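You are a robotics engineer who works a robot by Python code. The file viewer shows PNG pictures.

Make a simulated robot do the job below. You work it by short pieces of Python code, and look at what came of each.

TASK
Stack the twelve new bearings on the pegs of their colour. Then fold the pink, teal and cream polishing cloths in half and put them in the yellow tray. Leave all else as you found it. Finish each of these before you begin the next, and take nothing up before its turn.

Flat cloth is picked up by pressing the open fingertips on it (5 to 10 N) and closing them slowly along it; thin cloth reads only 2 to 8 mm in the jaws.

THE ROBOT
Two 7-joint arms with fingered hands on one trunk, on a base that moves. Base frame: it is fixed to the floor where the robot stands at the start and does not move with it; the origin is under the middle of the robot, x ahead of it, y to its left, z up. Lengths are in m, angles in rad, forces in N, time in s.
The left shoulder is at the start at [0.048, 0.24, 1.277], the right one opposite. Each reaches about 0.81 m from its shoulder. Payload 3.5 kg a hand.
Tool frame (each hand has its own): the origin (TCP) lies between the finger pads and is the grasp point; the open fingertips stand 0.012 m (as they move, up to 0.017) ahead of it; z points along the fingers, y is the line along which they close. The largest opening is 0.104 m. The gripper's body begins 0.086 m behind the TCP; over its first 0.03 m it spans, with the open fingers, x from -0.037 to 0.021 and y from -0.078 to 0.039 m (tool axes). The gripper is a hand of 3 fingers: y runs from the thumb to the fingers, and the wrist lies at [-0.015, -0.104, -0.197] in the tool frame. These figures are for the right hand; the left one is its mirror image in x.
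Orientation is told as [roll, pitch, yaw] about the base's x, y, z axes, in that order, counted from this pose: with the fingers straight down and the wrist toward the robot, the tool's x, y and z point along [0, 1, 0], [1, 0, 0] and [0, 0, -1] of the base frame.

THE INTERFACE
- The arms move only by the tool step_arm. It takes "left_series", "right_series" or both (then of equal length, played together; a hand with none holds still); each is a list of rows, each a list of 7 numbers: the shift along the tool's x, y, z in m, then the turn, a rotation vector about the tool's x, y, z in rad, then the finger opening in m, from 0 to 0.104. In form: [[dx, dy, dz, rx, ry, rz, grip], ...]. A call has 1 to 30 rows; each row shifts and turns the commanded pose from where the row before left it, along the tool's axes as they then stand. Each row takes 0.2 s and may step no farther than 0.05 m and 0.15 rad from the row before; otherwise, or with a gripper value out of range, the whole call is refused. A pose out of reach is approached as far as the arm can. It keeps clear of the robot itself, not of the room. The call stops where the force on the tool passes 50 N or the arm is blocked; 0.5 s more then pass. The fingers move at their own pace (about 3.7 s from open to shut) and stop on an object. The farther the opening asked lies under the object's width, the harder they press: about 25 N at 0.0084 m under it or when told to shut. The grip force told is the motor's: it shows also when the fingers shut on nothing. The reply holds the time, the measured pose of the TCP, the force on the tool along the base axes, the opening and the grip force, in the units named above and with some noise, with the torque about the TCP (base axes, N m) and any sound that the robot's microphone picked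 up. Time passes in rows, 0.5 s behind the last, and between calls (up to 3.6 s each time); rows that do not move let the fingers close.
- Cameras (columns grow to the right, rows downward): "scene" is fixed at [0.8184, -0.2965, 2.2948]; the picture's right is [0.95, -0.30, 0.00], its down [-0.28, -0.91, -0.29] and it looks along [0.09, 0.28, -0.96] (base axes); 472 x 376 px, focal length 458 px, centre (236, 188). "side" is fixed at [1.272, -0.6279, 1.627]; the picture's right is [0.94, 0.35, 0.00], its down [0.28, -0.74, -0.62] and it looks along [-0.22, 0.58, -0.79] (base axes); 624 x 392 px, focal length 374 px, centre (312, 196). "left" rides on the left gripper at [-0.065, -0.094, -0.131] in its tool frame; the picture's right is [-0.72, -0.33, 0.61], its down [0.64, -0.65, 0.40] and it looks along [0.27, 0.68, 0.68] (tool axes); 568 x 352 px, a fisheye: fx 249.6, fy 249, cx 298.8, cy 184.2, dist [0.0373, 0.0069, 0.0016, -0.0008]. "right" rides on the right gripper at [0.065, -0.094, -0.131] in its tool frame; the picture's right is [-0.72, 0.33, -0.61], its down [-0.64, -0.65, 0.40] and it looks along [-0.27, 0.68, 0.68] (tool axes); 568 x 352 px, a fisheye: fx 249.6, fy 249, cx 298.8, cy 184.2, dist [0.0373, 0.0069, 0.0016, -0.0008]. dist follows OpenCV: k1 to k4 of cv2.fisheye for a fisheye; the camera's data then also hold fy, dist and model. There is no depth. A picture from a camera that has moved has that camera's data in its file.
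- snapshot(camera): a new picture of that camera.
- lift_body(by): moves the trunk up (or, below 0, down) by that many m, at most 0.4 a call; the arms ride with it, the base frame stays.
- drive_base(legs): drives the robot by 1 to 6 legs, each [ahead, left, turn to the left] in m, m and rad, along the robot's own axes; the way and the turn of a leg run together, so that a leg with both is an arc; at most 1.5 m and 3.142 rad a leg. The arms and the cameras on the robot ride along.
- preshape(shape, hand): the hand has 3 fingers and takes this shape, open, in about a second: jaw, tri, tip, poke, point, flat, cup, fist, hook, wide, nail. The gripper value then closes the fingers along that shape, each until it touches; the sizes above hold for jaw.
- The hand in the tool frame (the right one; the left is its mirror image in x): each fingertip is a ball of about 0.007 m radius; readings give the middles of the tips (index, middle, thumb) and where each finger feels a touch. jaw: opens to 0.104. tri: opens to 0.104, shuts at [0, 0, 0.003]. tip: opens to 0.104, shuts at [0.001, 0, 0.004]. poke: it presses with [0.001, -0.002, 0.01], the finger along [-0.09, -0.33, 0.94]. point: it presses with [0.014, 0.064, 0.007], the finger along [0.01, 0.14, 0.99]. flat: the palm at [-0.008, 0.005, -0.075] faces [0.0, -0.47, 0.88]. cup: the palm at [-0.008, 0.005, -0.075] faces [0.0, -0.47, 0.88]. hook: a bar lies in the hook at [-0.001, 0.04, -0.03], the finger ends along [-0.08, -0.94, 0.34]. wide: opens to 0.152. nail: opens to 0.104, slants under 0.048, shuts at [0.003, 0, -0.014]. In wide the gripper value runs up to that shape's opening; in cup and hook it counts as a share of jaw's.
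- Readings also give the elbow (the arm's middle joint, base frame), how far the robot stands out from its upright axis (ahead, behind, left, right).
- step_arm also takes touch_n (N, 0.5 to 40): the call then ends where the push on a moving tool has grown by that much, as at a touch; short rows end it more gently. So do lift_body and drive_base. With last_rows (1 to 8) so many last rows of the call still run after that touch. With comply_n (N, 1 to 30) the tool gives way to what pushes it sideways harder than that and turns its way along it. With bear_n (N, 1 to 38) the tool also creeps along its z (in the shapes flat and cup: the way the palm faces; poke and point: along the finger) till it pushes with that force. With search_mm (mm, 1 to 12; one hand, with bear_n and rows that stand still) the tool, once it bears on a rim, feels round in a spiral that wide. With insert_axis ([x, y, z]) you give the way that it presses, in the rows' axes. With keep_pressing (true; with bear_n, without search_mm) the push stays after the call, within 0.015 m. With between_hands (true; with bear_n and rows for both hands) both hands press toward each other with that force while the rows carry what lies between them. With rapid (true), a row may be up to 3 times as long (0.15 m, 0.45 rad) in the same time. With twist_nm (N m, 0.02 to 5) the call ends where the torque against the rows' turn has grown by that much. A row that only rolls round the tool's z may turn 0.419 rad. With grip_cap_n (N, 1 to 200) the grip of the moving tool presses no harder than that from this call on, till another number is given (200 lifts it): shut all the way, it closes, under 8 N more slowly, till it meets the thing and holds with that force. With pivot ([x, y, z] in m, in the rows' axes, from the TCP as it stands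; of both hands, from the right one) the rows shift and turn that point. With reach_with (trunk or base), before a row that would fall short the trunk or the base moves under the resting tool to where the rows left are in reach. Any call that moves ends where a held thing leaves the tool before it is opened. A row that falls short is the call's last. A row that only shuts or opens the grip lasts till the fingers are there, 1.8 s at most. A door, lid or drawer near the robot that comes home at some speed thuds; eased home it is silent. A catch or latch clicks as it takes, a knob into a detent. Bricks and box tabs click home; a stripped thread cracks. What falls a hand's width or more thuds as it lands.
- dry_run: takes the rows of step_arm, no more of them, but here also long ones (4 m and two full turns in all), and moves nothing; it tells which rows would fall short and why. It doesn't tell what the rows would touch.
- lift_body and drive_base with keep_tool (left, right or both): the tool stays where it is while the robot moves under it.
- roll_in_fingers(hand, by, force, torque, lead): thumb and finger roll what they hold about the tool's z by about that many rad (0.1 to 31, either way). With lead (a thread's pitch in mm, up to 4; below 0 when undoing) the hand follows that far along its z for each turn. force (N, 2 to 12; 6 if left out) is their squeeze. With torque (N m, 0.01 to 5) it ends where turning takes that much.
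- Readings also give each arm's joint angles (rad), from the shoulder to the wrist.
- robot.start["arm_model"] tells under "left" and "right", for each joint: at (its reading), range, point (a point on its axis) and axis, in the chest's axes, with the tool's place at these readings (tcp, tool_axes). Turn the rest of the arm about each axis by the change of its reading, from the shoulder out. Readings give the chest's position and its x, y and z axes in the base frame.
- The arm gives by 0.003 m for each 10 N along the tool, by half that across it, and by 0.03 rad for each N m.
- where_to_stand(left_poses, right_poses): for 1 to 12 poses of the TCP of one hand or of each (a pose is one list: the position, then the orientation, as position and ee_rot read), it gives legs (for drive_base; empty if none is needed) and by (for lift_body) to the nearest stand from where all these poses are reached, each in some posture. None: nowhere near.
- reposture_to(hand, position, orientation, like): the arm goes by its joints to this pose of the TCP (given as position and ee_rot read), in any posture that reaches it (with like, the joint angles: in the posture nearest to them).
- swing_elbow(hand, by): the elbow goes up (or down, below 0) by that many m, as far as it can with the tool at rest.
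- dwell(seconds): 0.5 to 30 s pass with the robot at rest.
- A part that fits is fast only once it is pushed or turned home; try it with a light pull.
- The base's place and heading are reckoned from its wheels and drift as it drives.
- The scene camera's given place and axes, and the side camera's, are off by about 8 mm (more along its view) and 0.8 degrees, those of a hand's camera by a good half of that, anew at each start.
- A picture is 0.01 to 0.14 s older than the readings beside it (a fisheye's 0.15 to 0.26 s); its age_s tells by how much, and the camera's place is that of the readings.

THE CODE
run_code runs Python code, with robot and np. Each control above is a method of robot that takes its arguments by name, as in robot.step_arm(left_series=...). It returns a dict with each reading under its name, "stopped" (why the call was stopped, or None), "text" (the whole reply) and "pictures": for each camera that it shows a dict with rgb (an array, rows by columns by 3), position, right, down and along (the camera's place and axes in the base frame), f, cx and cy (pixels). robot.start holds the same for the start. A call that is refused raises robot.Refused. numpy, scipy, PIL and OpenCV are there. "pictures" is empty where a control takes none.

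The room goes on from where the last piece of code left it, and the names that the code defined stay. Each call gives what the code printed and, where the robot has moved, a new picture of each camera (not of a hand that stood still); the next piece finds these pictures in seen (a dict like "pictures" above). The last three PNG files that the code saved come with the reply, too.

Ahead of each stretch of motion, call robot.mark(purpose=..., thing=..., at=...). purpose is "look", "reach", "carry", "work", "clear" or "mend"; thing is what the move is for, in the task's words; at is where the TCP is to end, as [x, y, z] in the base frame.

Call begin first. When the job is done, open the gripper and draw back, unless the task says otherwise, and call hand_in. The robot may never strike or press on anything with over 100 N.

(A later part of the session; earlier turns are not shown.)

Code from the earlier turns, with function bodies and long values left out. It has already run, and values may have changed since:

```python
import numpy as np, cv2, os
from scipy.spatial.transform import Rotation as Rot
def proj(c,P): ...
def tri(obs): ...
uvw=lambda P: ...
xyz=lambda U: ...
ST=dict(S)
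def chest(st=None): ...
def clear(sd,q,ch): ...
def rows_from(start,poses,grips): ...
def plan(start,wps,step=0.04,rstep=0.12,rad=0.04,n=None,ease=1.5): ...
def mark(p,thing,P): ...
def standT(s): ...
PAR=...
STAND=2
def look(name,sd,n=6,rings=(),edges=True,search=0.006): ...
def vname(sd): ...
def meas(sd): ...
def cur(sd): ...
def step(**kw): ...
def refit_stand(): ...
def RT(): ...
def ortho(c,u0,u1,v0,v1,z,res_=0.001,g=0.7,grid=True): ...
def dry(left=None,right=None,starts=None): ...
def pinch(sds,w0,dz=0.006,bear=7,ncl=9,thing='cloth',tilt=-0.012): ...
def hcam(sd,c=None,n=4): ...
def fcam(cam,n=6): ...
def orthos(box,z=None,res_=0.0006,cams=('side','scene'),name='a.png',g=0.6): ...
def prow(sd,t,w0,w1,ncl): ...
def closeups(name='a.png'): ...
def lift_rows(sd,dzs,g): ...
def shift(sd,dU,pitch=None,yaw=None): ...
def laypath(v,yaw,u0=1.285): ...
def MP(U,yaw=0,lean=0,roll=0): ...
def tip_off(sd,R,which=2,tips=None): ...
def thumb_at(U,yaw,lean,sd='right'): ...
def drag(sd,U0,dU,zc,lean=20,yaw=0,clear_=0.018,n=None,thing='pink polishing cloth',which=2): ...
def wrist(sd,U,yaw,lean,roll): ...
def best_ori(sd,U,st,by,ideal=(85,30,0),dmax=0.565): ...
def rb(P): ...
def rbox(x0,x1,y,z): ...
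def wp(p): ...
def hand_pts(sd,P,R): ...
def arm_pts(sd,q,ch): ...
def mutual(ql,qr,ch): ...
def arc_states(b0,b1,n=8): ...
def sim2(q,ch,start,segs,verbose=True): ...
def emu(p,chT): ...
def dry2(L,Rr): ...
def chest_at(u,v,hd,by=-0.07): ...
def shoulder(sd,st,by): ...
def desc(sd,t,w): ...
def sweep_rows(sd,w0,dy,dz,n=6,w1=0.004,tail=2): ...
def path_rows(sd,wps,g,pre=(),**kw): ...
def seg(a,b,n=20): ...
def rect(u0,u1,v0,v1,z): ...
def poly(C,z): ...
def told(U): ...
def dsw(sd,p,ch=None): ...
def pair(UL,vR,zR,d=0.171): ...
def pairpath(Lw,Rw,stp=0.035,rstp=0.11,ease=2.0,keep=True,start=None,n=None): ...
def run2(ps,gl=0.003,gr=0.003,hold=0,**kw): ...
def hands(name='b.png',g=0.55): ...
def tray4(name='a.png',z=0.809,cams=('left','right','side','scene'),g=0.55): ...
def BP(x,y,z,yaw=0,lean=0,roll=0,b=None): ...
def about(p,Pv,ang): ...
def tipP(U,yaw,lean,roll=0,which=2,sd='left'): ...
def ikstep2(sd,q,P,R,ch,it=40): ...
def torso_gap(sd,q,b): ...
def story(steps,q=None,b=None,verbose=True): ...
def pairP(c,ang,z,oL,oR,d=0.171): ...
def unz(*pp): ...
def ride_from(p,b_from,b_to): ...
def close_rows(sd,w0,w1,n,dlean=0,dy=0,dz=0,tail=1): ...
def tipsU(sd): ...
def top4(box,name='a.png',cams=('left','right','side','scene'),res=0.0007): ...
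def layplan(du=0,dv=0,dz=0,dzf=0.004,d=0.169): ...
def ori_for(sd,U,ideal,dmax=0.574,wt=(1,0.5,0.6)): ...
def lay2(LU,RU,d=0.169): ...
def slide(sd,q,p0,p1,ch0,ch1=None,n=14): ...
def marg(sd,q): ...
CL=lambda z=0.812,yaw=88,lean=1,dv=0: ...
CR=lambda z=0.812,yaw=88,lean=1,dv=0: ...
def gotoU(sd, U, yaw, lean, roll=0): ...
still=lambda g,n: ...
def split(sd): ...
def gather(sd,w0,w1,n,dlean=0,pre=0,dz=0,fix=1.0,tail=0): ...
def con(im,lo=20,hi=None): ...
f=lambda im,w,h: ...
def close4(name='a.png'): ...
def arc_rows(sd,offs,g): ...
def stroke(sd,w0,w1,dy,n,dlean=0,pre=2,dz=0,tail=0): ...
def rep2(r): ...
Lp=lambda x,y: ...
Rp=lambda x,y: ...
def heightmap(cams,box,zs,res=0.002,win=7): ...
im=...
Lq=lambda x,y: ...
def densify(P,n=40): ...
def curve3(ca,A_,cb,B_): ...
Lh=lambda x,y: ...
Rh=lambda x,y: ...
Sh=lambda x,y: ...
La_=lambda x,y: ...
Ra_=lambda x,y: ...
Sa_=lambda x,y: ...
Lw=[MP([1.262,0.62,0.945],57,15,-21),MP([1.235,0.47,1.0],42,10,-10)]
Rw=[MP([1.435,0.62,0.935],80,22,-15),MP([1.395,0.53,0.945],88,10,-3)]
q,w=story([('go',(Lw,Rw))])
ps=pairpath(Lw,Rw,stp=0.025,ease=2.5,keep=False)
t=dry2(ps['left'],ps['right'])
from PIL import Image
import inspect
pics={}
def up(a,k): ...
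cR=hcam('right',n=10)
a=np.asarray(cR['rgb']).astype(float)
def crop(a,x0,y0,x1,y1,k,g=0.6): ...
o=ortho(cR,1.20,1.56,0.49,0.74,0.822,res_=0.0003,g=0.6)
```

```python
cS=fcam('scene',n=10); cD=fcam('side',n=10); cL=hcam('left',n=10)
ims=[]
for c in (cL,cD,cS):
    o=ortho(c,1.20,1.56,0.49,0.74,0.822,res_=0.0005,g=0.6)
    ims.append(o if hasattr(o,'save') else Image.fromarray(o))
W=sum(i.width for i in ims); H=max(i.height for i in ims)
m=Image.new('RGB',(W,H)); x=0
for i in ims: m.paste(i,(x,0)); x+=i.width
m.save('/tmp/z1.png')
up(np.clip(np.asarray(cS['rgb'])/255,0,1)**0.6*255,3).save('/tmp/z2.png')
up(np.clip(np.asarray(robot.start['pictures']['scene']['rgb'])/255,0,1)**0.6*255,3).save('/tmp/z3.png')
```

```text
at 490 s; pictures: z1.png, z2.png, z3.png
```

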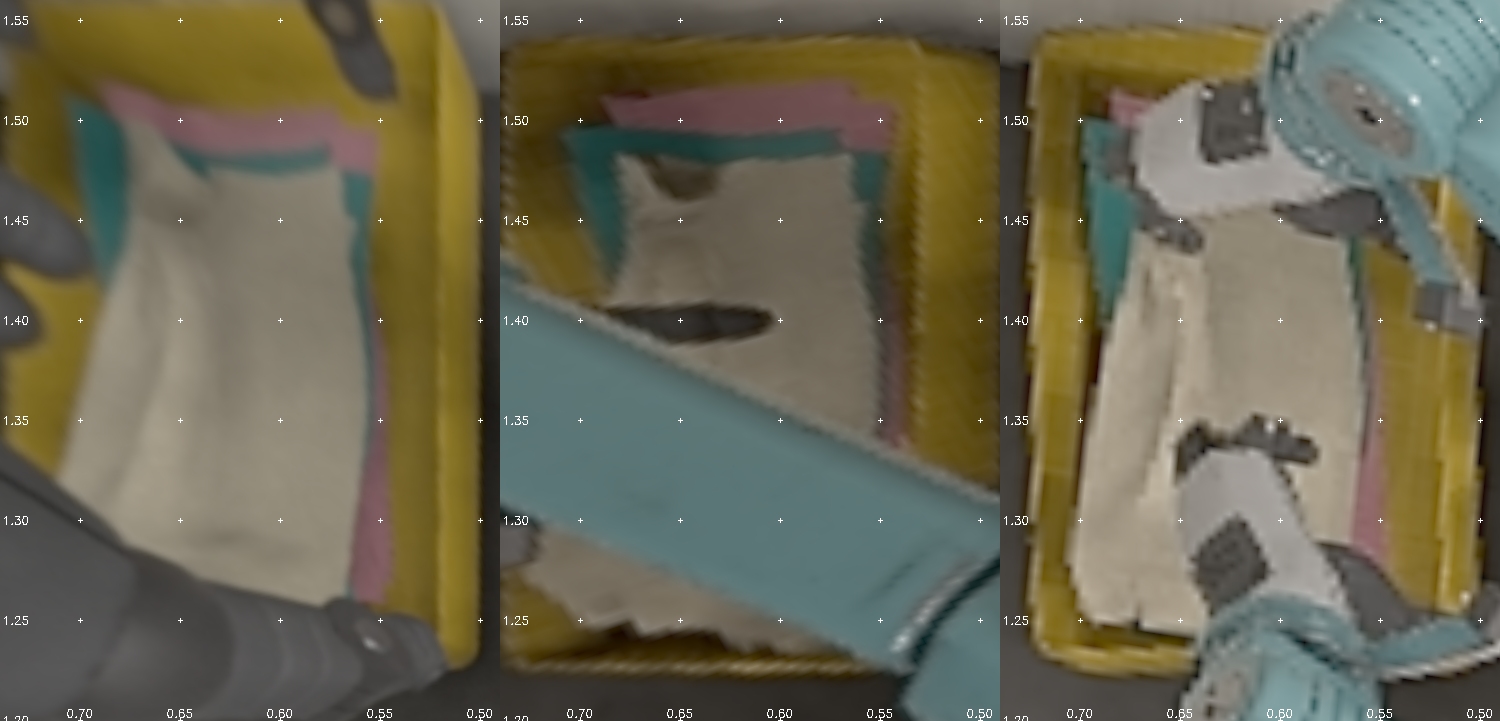

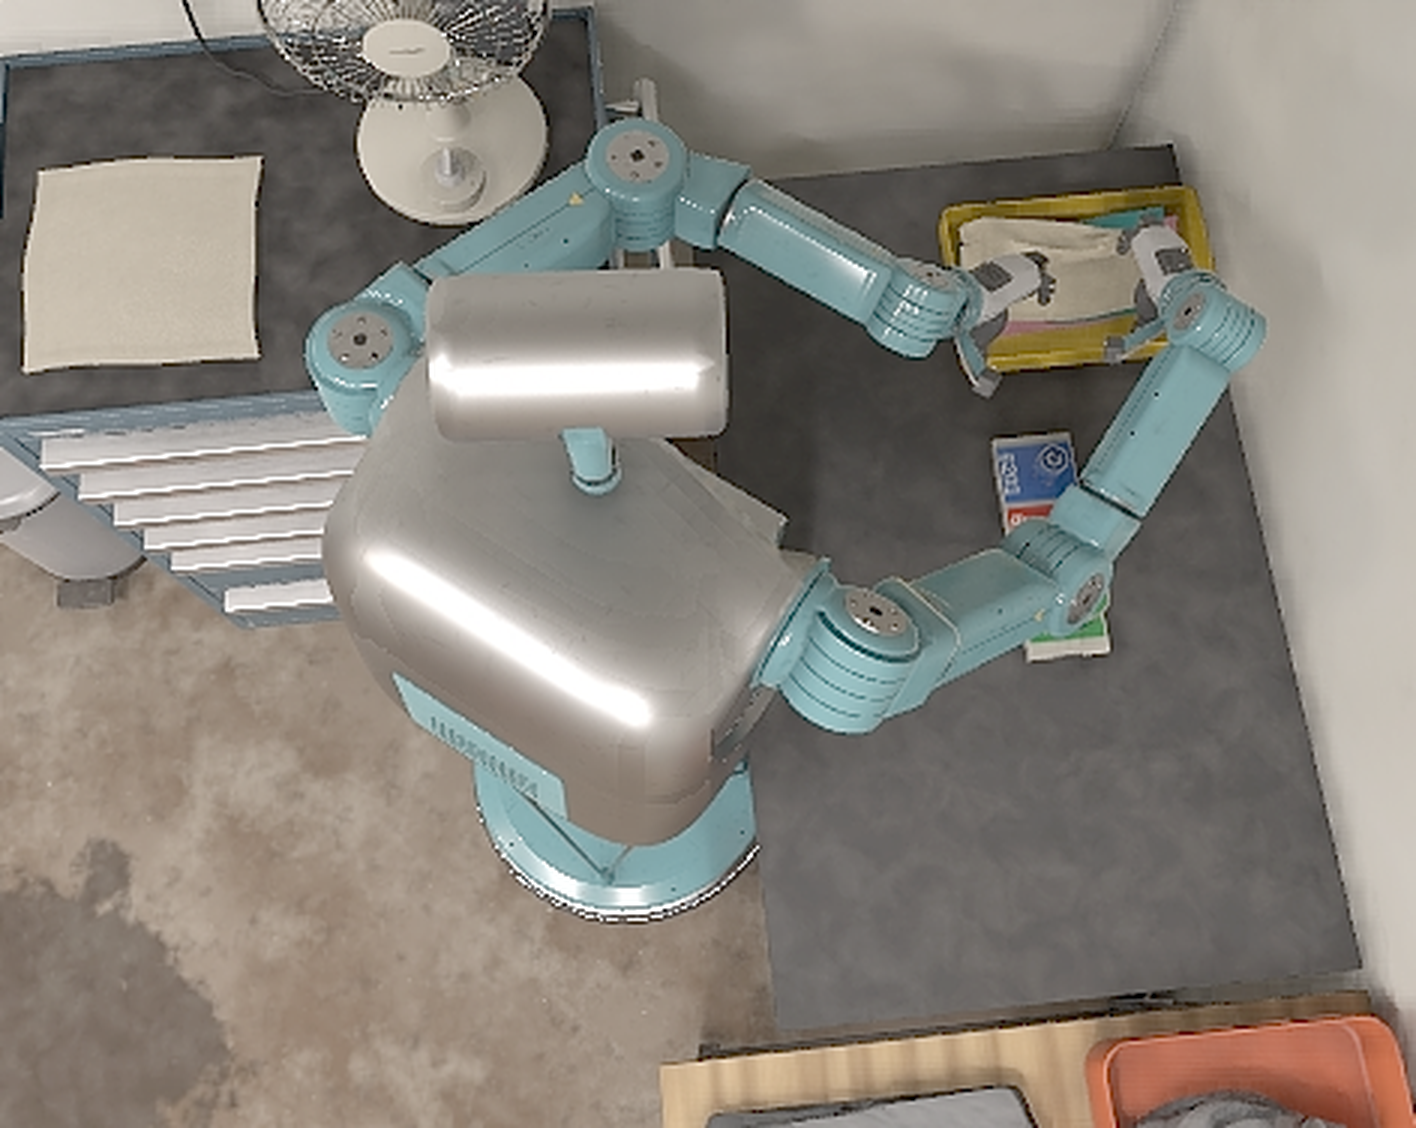

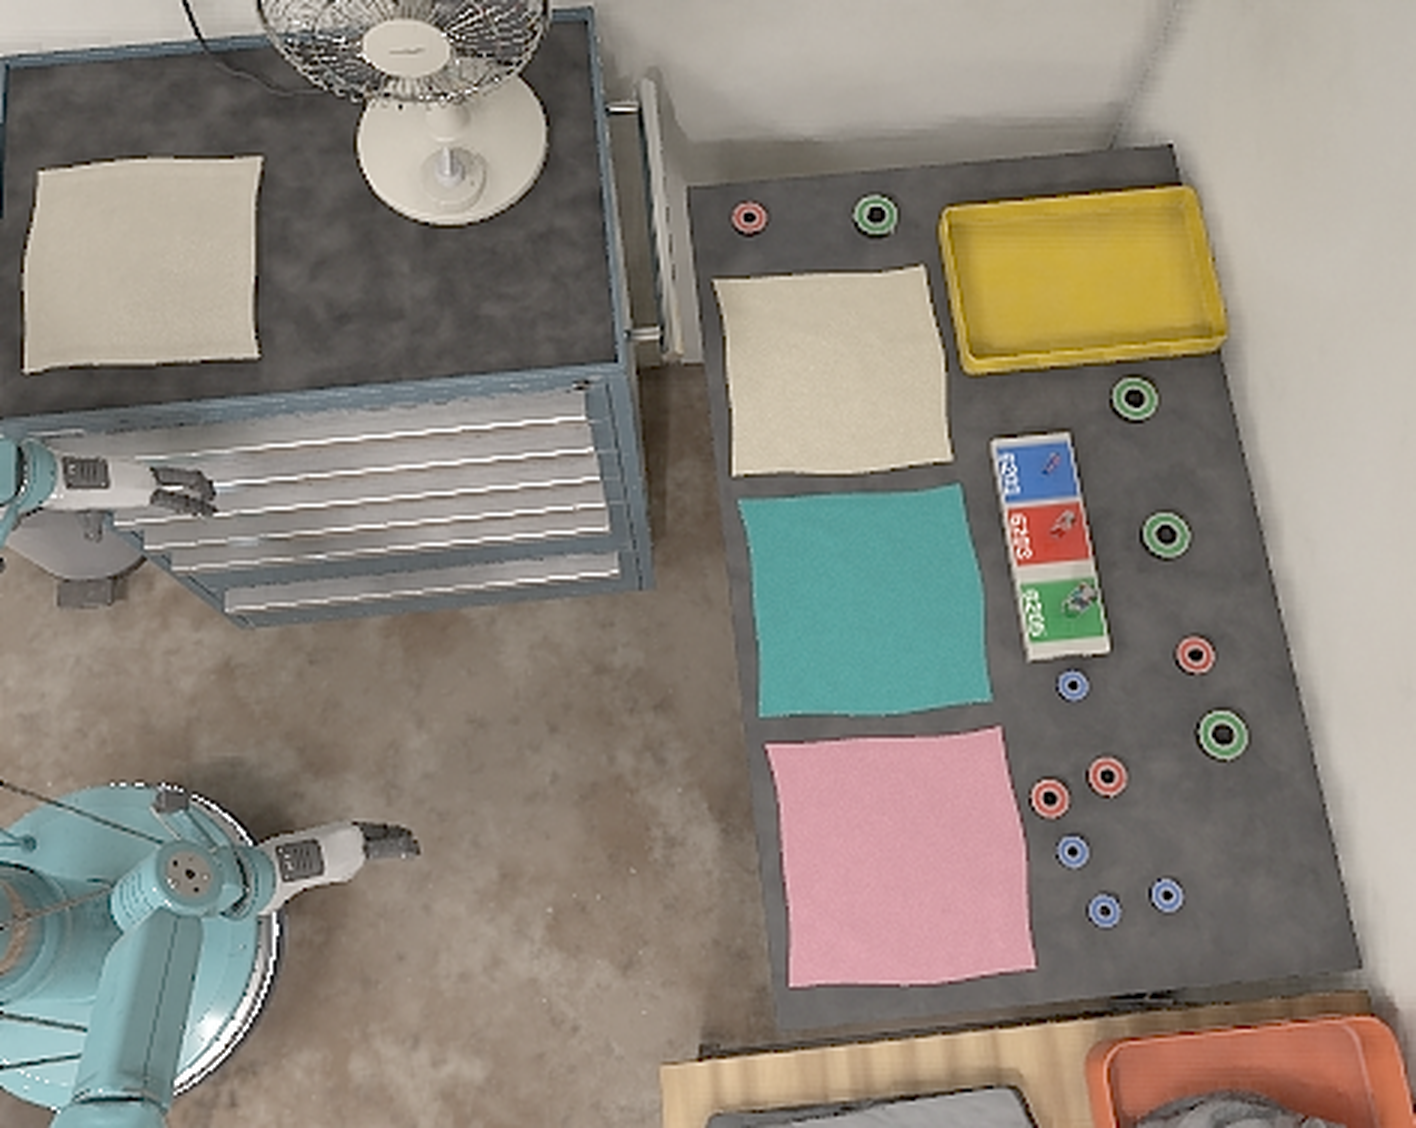

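```python
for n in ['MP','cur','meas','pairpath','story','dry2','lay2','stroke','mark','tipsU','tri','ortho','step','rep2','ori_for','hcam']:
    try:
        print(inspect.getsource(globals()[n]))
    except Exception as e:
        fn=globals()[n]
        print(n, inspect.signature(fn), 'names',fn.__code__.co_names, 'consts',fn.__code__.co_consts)
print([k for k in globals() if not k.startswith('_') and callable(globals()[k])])
o=ortho(robot.start['pictures']['scene'],0.88,1.25,0.33,0.72,0.803,res_=0.0005,g=0.8)
(o if hasattr(o,'save') else Image.fromarray(o)).save('/tmp/z1.png')
```

```text
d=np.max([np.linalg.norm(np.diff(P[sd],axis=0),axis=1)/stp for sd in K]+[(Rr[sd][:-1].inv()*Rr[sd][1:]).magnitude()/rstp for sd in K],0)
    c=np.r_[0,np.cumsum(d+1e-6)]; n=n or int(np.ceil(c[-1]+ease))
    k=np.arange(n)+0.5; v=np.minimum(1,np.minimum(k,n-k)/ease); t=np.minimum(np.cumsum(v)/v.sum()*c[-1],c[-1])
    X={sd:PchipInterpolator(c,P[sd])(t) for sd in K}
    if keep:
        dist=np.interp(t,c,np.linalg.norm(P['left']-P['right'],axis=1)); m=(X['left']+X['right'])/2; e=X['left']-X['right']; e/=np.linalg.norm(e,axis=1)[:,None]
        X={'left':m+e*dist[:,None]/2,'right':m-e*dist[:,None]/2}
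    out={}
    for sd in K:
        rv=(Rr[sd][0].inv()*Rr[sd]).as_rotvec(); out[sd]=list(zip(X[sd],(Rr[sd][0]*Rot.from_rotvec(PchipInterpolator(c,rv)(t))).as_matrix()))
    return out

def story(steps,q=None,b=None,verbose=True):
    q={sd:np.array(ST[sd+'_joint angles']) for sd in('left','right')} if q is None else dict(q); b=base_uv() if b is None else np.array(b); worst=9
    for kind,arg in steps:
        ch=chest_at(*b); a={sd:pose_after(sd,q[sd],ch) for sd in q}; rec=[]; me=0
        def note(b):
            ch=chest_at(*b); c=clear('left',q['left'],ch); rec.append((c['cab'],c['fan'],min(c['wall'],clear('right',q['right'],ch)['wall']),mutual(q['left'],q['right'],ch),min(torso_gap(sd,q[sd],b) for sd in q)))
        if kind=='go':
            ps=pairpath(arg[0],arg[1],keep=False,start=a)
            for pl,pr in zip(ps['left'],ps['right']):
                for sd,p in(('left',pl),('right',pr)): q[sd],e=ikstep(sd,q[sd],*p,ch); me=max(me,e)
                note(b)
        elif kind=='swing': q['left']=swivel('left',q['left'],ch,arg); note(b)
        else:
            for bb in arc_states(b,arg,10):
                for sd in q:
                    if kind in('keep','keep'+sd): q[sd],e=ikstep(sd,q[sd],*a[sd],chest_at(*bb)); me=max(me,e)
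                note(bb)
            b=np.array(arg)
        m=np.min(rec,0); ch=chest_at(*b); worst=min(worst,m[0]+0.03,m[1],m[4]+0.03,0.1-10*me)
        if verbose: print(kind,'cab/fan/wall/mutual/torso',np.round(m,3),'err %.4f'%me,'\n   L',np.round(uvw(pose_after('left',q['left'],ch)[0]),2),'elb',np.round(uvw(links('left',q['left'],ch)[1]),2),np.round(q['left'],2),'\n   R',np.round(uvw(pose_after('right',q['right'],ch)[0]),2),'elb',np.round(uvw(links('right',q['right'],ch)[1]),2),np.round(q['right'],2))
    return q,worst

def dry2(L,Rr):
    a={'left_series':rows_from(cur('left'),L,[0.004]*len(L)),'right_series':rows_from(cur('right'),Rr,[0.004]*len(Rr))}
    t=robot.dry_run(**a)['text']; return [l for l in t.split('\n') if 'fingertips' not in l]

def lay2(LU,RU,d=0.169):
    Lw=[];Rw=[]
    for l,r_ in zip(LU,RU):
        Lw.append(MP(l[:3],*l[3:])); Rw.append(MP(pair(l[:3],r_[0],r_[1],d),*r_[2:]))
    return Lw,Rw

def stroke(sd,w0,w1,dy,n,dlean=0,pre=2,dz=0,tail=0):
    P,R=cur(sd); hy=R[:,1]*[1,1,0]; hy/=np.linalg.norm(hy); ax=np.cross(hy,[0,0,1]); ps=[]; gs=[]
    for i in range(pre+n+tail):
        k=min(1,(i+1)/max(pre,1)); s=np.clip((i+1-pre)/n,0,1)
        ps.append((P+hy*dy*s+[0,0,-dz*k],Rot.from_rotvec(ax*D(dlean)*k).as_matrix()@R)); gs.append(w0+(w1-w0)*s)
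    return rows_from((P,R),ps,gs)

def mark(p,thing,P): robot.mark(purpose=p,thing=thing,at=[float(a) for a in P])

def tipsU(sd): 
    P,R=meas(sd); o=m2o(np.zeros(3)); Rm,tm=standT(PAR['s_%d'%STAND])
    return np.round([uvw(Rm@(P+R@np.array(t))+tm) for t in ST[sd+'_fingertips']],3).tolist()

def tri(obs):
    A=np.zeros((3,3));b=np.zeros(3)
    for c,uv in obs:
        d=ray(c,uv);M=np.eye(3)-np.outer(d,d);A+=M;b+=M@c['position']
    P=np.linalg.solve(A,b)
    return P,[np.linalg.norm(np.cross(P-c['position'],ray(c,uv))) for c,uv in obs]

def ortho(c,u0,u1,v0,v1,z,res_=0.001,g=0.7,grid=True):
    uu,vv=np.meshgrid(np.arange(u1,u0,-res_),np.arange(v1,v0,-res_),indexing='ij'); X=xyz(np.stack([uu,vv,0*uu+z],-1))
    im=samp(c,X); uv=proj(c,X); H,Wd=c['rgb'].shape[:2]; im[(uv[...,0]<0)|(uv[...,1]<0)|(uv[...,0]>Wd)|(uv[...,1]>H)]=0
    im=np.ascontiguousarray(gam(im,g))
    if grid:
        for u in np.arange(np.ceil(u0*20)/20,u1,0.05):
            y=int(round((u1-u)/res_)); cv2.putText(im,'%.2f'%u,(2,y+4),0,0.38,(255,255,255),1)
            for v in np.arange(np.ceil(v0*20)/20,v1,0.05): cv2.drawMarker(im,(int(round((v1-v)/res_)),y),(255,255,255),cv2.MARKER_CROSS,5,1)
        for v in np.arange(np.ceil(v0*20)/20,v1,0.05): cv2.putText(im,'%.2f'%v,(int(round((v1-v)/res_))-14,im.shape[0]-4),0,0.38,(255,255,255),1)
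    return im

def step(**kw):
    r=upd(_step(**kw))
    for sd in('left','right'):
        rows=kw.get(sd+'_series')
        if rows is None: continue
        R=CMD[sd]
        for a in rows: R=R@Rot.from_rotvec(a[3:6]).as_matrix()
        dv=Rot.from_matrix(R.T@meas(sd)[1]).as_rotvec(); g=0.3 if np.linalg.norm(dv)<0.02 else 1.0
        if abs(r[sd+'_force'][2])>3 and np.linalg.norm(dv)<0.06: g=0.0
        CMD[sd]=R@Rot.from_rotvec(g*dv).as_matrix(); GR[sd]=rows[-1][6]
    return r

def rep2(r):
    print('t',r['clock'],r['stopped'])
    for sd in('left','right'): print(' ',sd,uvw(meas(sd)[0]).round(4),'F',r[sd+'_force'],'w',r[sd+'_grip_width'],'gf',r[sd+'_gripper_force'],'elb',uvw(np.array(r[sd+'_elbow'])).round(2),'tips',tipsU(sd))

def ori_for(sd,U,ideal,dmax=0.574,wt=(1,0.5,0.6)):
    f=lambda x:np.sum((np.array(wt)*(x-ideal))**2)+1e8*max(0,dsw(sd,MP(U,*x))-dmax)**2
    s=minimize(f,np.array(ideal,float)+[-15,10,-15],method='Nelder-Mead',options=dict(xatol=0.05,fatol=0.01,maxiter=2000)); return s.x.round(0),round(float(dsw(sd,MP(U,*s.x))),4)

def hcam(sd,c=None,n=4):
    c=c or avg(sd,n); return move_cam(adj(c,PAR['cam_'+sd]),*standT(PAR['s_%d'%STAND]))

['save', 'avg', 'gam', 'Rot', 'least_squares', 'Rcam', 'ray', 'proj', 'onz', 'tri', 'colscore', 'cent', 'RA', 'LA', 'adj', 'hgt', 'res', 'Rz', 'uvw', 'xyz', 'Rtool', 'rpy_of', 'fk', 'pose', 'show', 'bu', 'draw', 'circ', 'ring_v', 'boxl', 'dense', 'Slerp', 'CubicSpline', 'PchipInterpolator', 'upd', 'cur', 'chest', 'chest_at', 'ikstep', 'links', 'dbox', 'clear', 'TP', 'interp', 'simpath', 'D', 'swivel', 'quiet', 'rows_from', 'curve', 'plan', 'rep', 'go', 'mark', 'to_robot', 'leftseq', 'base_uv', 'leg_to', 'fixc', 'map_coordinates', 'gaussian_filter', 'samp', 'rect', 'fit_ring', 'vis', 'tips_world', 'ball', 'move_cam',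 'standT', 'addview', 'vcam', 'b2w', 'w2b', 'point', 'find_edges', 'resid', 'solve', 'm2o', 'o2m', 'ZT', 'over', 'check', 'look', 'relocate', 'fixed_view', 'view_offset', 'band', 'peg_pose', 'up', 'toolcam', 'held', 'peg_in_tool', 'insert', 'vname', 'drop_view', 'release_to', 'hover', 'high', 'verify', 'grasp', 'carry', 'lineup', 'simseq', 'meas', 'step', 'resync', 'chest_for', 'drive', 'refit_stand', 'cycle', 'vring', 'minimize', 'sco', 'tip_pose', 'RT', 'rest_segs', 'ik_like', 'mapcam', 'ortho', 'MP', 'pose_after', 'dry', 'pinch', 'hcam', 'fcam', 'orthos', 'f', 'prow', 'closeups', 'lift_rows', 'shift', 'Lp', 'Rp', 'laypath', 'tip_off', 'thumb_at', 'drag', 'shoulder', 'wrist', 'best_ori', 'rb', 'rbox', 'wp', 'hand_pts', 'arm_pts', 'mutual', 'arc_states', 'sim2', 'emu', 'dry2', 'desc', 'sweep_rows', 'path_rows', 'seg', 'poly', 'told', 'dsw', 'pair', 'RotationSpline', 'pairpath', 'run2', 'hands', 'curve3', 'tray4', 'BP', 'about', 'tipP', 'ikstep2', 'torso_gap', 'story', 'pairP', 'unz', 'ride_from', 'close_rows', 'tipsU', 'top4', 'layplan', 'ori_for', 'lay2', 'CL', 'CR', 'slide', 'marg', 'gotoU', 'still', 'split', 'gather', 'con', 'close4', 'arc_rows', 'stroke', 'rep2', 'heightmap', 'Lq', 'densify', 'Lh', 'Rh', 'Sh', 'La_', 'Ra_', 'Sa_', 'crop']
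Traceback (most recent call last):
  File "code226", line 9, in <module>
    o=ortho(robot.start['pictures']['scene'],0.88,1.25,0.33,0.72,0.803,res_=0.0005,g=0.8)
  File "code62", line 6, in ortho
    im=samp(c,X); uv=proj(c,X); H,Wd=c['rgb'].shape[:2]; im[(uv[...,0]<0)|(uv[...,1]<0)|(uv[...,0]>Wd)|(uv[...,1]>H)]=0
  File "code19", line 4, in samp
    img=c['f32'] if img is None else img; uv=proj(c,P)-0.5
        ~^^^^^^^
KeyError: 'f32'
at 490 s; pictures: none, as the robot has not moved
```

```python
c0=dict(cS); c0['rgb']=np.asarray(robot.start['pictures']['scene']['rgb']); c0['f32']=c0['rgb'].astype(np.float32)
o=ortho(c0,0.88,1.25,0.33,0.72,0.803,res_=0.0005,g=0.8)
Image.fromarray(o).save('/tmp/z1.png')
print('camL',uvw(cL['position']),'camR',uvw(cR['position']))
for sd in('left','right'): print(sd,tipsU(sd),np.round(ST[sd+'_joint angles'],2))
```

```text
camL [1.1777 0.3651 1.1156] camR [1.3208 0.4226 1.0505]
left [[1.276, 0.498, 1.007], [1.265, 0.51, 1.003], [1.202, 0.44, 0.99]] [ 1.61 -0.19 -1.58  1.38  0.68 -1.3   1.56]
right [[1.392, 0.578, 0.949], [1.409, 0.578, 0.949], [1.394, 0.485, 0.933]] [ 0.92  0.4  -0.14  1.25  0.85 -1.3  -0.61]
at 490 s; pictures: z1.png
```

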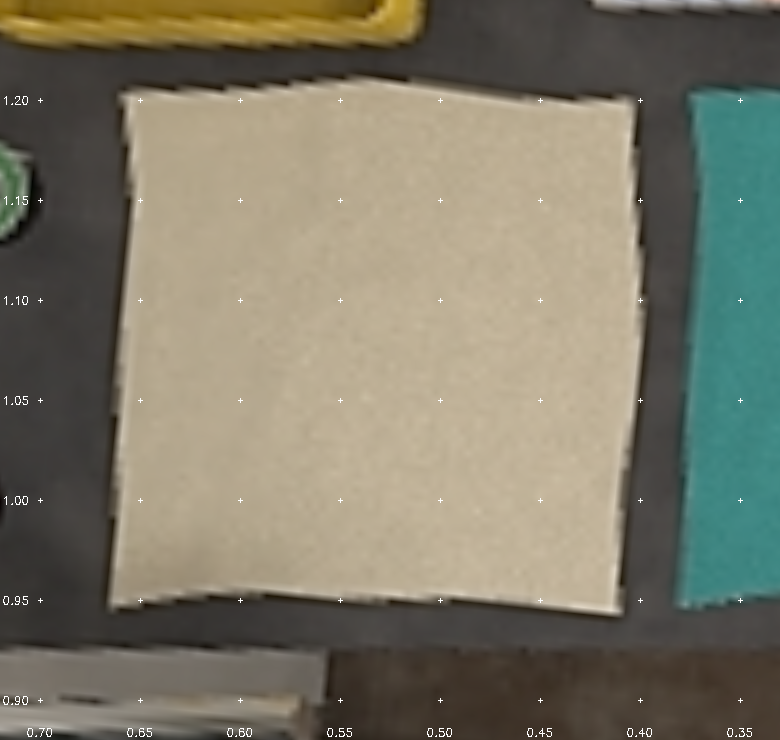

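```python
# hand mask in the left picture (pixel polygon, from the 2.4x picture)
poly_=np.array([(0,370),(130,390),(330,300),(500,270),(620,325),(715,420),(700,470),(665,590),(835,680),(835,735),(720,755),(560,690),(405,580),(340,720),(230,800),(220,844),(0,844)])/2.4
mk=np.zeros((352,568),np.uint8); cv2.fillPoly(mk,[poly_.astype(np.int32)],1)
yy,xx=np.mgrid[:352,:568]; mk[(xx-298.8)**2+(yy-184.2)**2>285**2]=1
mk[:4]=1; mk[-4:]=1; mk[:,-4:]=1
dist=cv2.distanceTransform(1-mk,cv2.DIST_L2,3)
P0,R0=meas('left'); Rm,tm=standT(PAR['s_%d'%STAND]); Pw=Rm@P0+tm; Rw_=Rm@R0
def cam_for(p):
    P=Rm@p[0]+tm; R=Rm@p[1]; dR=R@Rw_.T; c=dict(cL)
    c['position']=P+dR@(np.array(cL['position'])-Pw)
    for k in('right','down','along'): c[k]=dR@np.array(cL[k])
    return c
# present orientation
from scipy.optimize import minimize as mini
s=mini(lambda x:Rot.from_matrix(MP([1.2,0.5,1],*x)[1].T@R0).magnitude()**2,[50,10,-10],method='Nelder-Mead'); print('left ori',s.x.round(1))
s=mini(lambda x:Rot.from_matrix(MP([1.2,0.5,1],*x)[1].T@meas('right')[1]).magnitude()**2,[50,10,-10],method='Nelder-Mead'); print('right ori',s.x.round(1))
E=xyz(np.array([[1.24,v,0.825] for v in np.linspace(0.56,0.71,7)]))
cands=[]
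for u in(1.17,1.19,1.21,1.23,1.25):
  for v in(0.52,0.56,0.60,0.64,0.68):
    for z in(0.91,0.94,0.97,1.0):
      for yaw in(40,50,60,70,80):
        for lean in(5,15,25,35):
          for roll in(-25,-12,0):
            p=MP([u,v,z],yaw,lean,roll); c=cam_for(p); uv=proj(c,E)
            if (uv<0).any() or (uv[:,0]>567).any() or (uv[:,1]>351).any(): continue
            m=dist[uv[:,1].astype(int),uv[:,0].astype(int)].min()
            if m<8: continue
            if dsw('left',p)>0.572: continue
            cu=uvw(c['position']); ang=np.degrees(np.arctan2(1.24-cu[0],cu[2]-0.825)); d=np.linalg.norm(cu-[1.24,0.62,0.825])
            if ang<14: continue
            cands.append((d+0.002*abs(ang-25)+0.5*np.linalg.norm(p[0]-P0)+0.1*Rot.from_matrix(p[1].T@R0).magnitude(),u,v,z,yaw,lean,roll,round(ang),round(d,3),round(float(m))))
cands.sort(); print(len(cands))
k=0
for c in cands[:150]:
    q,w=story([('go',([MP(list(c[1:4]),*c[4:7])],[cur('right')]))],verbose=False)
    if w>0.03:
        print(np.round(c,3),round(w,3)); k+=1
        if k>10: break
story([('go',([MP([1.235,0.471,1.0],50,10,-12)],[cur('right')]))])
```

```text
left ori [ 42.1   9.8 -10.1]
right ori [88.1 10.2 -3.1]
1408
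[ 0.336  1.23   0.68   0.91  40.    25.     0.    25.     0.19  10.   ] 0.036
[ 0.341  1.23   0.68   0.91  50.    35.     0.    23.     0.172 11.   ] 0.055
[ 0.342  1.21   0.64   0.91  40.    15.     0.    25.     0.225 23.   ] 0.031
[ 0.346  1.21   0.68   0.91  50.    25.     0.    24.     0.192 30.   ] 0.04
[ 0.346  1.21   0.6    0.91  40.    15.     0.    25.     0.246 13.   ] 0.041
[ 0.347  1.23   0.68   0.91  40.    15.     0.    19.     0.202 19.   ] 0.044
[ 0.348  1.21   0.64   0.91  50.    25.     0.    24.     0.213 28.   ] 0.05
[ 0.351  1.23   0.68   0.91  50.    25.     0.    18.     0.186 16.   ] 0.055
[ 0.354  1.19   0.64   0.91  50.    15.     0.    24.     0.228 45.   ] 0.033
[ 0.355  1.23   0.64   0.91  50.    25.     0.    18.     0.207 10.   ] 0.064
[ 0.355  1.21   0.68   0.91  50.    35.     0.    30.     0.179 16.   ] 0.041
go cab/fan/wall/mutual/torso [0.131 0.081 0.104 0.063 0.102] err 0.0000 
   L [1.23 0.47 1.  ] elb [0.86 0.55 1.17] [ 1.59 -0.24 -1.58  1.35  0.64 -1.38  1.69] 
   R [1.39 0.53 0.94] elb [1.21 0.19 1.03] [ 0.91  0.41 -0.14  1.24  0.86 -1.29 -0.61]
at 490 s; pictures: none, as the robot has not moved
```

```python
Lw=[MP([1.215,0.64,0.92],52,25,-2)]
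story([('go',(Lw,[cur('right')]))])
c=cam_for(Lw[0]); uv=proj(c,E); print(uv.round(0), dist[uv[:,1].astype(int),uv[:,0].astype(int)], uvw(c['position']))
ps=plan(cur('left'),Lw,0.03,0.1)
print(len(ps)); t=robot.dry_run(left_series=rows_from(cur('left'),ps,[0.08]*len(ps)))['text']; print(t)
```

```text
go cab/fan/wall/mutual/torso [0.089 0.051 0.104 0.068 0.111] err 0.0001 
   L [1.21 0.64 0.92] elb [0.82 0.59 1.14] [ 1.48 -0.06 -1.81  1.21  0.29 -1.19  1.73] 
   R [1.39 0.53 0.94] elb [1.21 0.19 1.03] [ 0.91  0.41 -0.14  1.24  0.86 -1.29 -0.61]
[[473. 283.]
 [442. 278.]
 [415. 272.]
 [391. 267.]
 [371. 262.]
 [353. 258.]
 [338. 254.]] [62.0751 67.8051 68.5423 48.6488 31.6203 24.6474 21.4945] [1.1763 0.496  0.9946]
8
every row is in reach
left fingertips at the last pose, as now bent (base frame): [[1.341, 0.43, 0.936], [1.33, 0.443, 0.935], [1.272, 0.378, 0.897]]
at 490 s; pictures: scene, side
```

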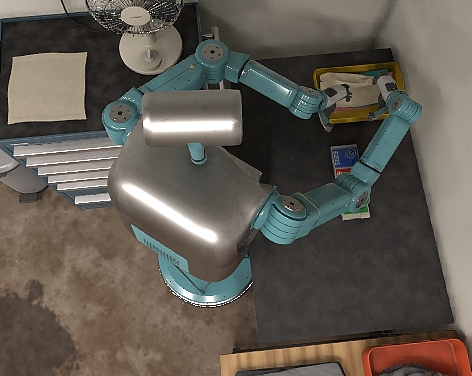

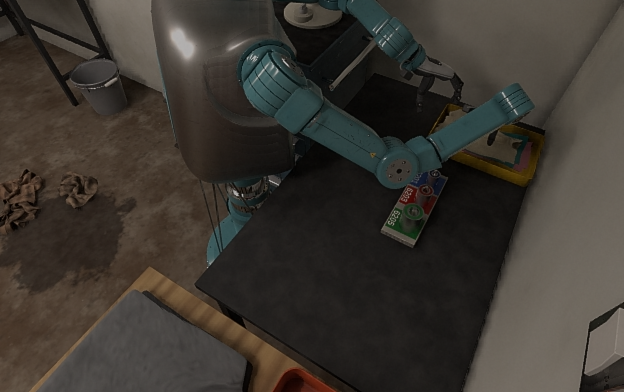

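```python
mark('look','cream polishing cloth',Lw[0][0])
r=step(left_series=rows_from(cur('left'),ps,[0.08]*len(ps)),touch_n=None) if False else step(left_series=rows_from(cur('left'),ps,[0.08]*len(ps)))
rep2(r)
cL2=hcam('left',n=12)
a=np.asarray(cL2['f32'])
crop(a,290,150,530,330,6).save('/tmp/z1.png')
o=ortho(cL2,1.20,1.56,0.49,0.74,0.825,res_=0.0003,g=0.6); Image.fromarray(o).save('/tmp/z2.png')
```

```text
t 491.7 None
  left [1.2058 0.6401 0.9197] F [-0.2, -0.4, 0.0] w 0.0794 gf 0.1 elb [0.81 0.59 1.1 ] tips [[1.248, 0.671, 0.937], [1.235, 0.682, 0.936], [1.189, 0.608, 0.897]]
  right [1.3857 0.5319 0.9442] F [0.7, -0.6, 0.8] w 0.0809 gf 0.0 elb [1.21 0.19 1.03] tips [[1.392, 0.579, 0.948], [1.409, 0.578, 0.949], [1.393, 0.485, 0.933]]
at 492 s; pictures: scene, left, side, z1.png, z2.png
```

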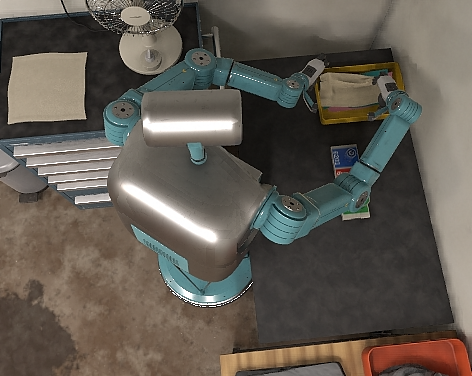

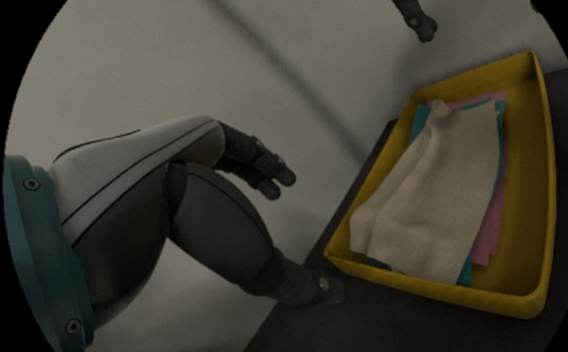

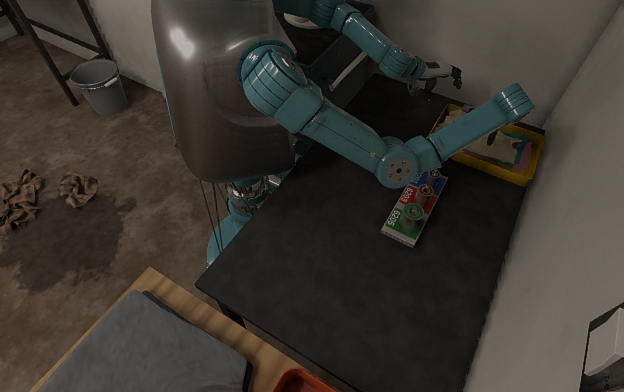

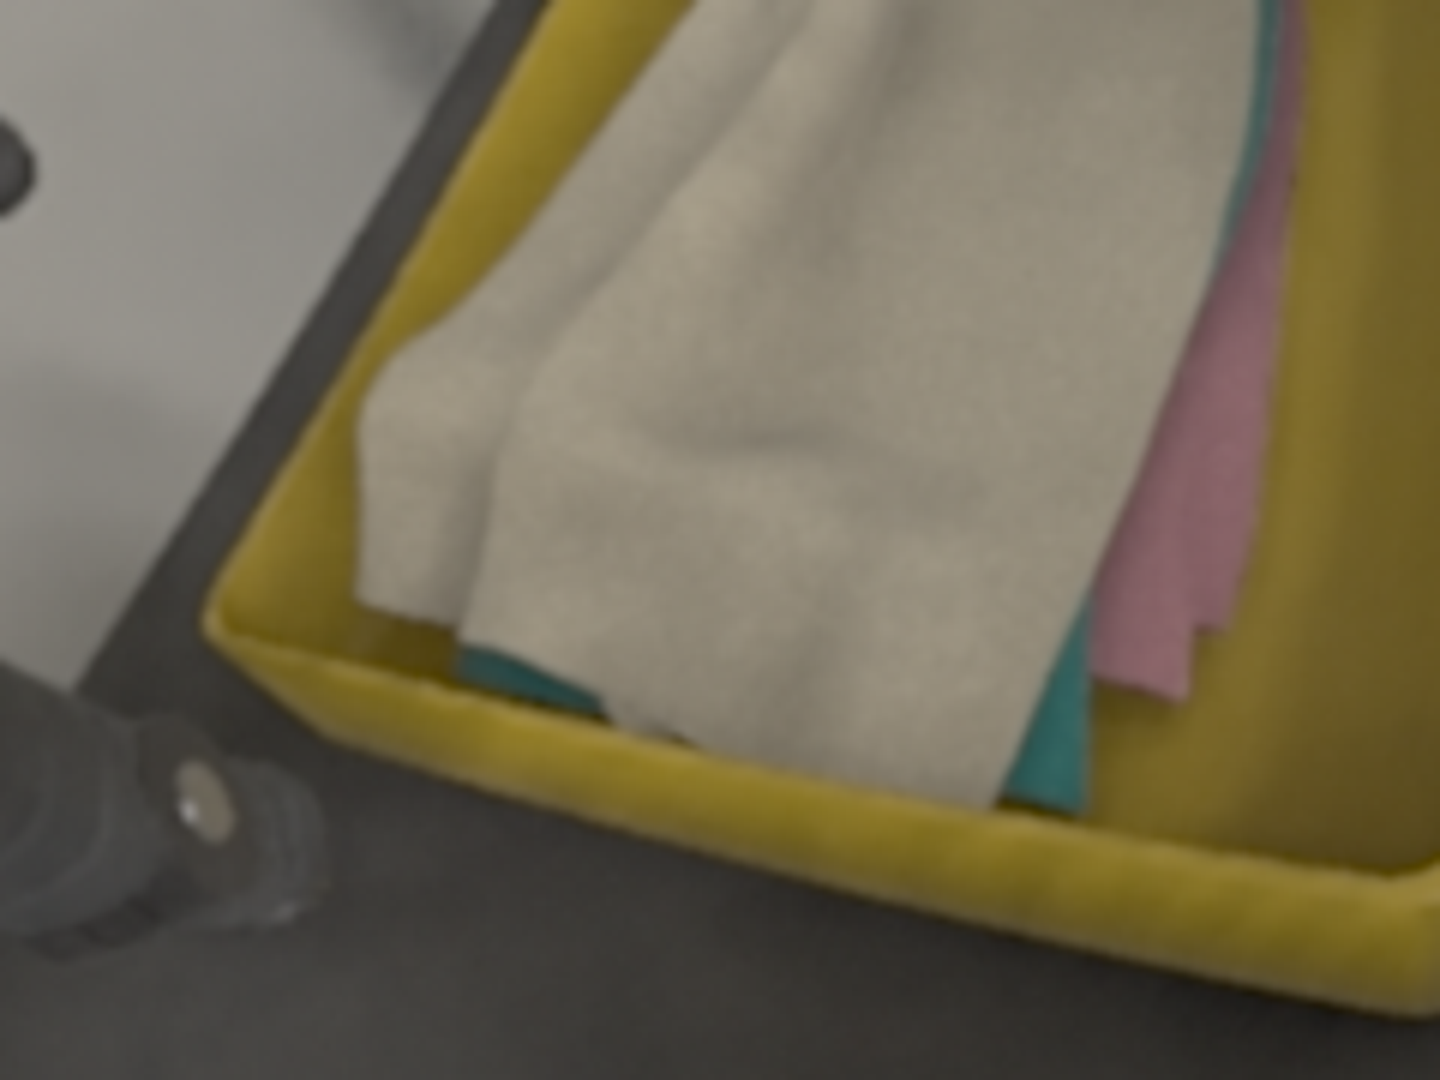

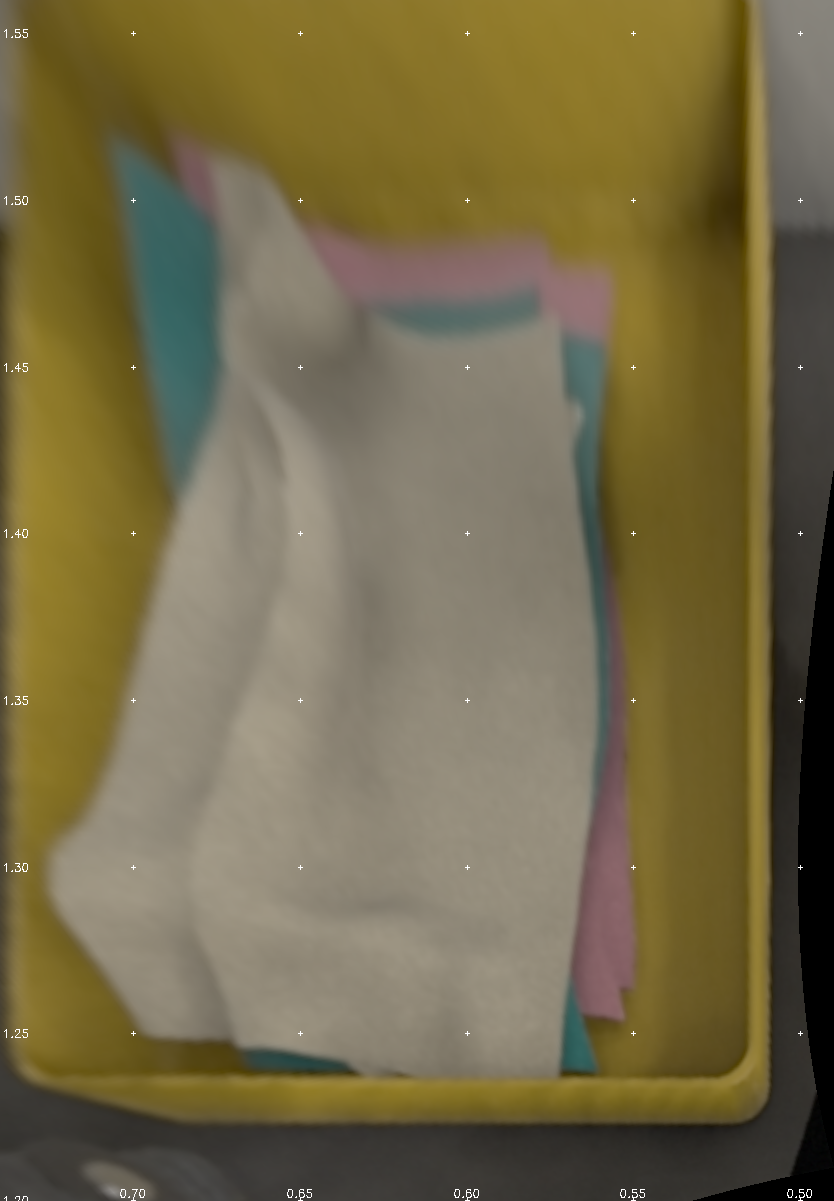

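```python
F_={'F peak':((203.9,109.4),(350.8,215)),'F end':((182.8,107.8),(349.7,250)),'R end':((169.2,113.9),(366.7,256.7)),'R crest':((193.3,125),(378.3,213.3)),'bottom bit':((136.7,128.3),(400,272.2)),'teal c':((112.2,166.7),(470.8,285)),'pink c':((117.6,180.8),(488,266.7)),'pink c2':((124,190),(494.5,255)),'tray corner':((182.8,88.5),(324.5,253))}
for k,(a_,b_) in F_.items():
    P,e=tri([(cR,np.array(a_)),(cL2,np.array(b_))]); print(k,uvw(P).round(4),np.round(e,4))
zs=np.arange(0.800,0.856,0.002)
cR2=hcam('right',n=24); cL3=hcam('left',n=24)
sc,uu,vv=heightmap([cL3,cR2],(1.22,1.50,0.54,0.73),zs,res=0.002,win=11)
from scipy.ndimage import gaussian_filter as gf_
sc2=gf_(sc,(0.7,1.5,1.5)); Z=zs[sc2.argmax(0)]; C=sc2.max(0)
import matplotlib; matplotlib.use('Agg')
import matplotlib.pyplot as plt
fig,ax=plt.subplots(1,2,figsize=(13,9))
im=ax[0].imshow(Z,extent=(0.73,0.54,1.22,1.50),cmap='turbo'); plt.colorbar(im,ax=ax[0]); im=ax[1].imshow(C,extent=(0.73,0.54,1.22,1.50),vmin=0,vmax=1); plt.colorbar(im,ax=ax[1])
plt.savefig('/tmp/z1.png',dpi=90); plt.close()
cS2=fcam('scene',n=16)
o=ortho(cS2,1.20,1.56,0.49,0.74,0.825,res_=0.0004,g=0.9); Image.fromarray(o).save('/tmp/z2.png')
```

```text
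F peak [1.2741 0.6853 0.8545] [0.0008 0.0008]
F end [1.2478 0.6913 0.8281] [0.0008 0.0008]
R end [1.2442 0.6638 0.8285] [0.0008 0.0008]
R crest [1.2803 0.6546 0.85  ] [0.0009 0.0009]
bottom bit [1.2351 0.6148 0.8291] [0.0045 0.0045]
teal c [1.2453 0.5667 0.8065] [0.0012 0.0012]
pink c [1.2613 0.5571 0.8085] [0.001 0.001]
pink c2 [1.2727 0.555  0.8065] [0.001 0.001]
tray corner [1.2305 0.7001 0.8465] [0.0016 0.0016]
Traceback (most recent call last):
  File "code231", line 10, in <module>
    import matplotlib; matplotlib.use('Agg')
    ^^^^^^^^^^^^^^^^^
ModuleNotFoundError: No module named 'matplotlib'
at 492 s; pictures: none, as the robot has not moved
```

```python
Zi=cv2.applyColorMap(np.uint8(np.clip((Z-0.80)/0.056,0,1)*255),cv2.COLORMAP_TURBO)[...,::-1].copy()
Zi[C<0.3]=Zi[C<0.3]//4
Zi=cv2.resize(Zi,None,fx=6,fy=6,interpolation=cv2.INTER_NEAREST)
for u in np.arange(1.24,1.5,0.02):
    for v in np.arange(0.56,0.725,0.02):
        i=int(round((1.5-u)/0.002)); j=int(round((0.73-v)/0.002))
        cv2.putText(Zi,'%d'%round((Z[i,j]-0.8)*1000),(j*6-8,i*6+4),0,0.4,(255,255,255),1)
    cv2.putText(Zi,'%.2f'%u,(Zi.shape[1]-36,i*6+4),0,0.4,(255,255,0),1)
for v in np.arange(0.56,0.725,0.02): cv2.putText(Zi,'%.2f'%v,(int(round((0.73-v)/0.002))*6-14,12),0,0.4,(255,255,0),1)
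Image.fromarray(Zi).save('/tmp/z1.png')
cS2=fcam('scene',n=16)
o=ortho(cS2,1.20,1.56,0.49,0.74,0.825,res_=0.0004,g=0.9); Image.fromarray(o).save('/tmp/z2.png')
cD2=fcam('side',n=16)
crop(np.asarray(cD2['f32']),425,92,555,192,10).save('/tmp/z3.png')
```

```text
at 492 s; pictures: z1.png, z2.png, z3.png
```

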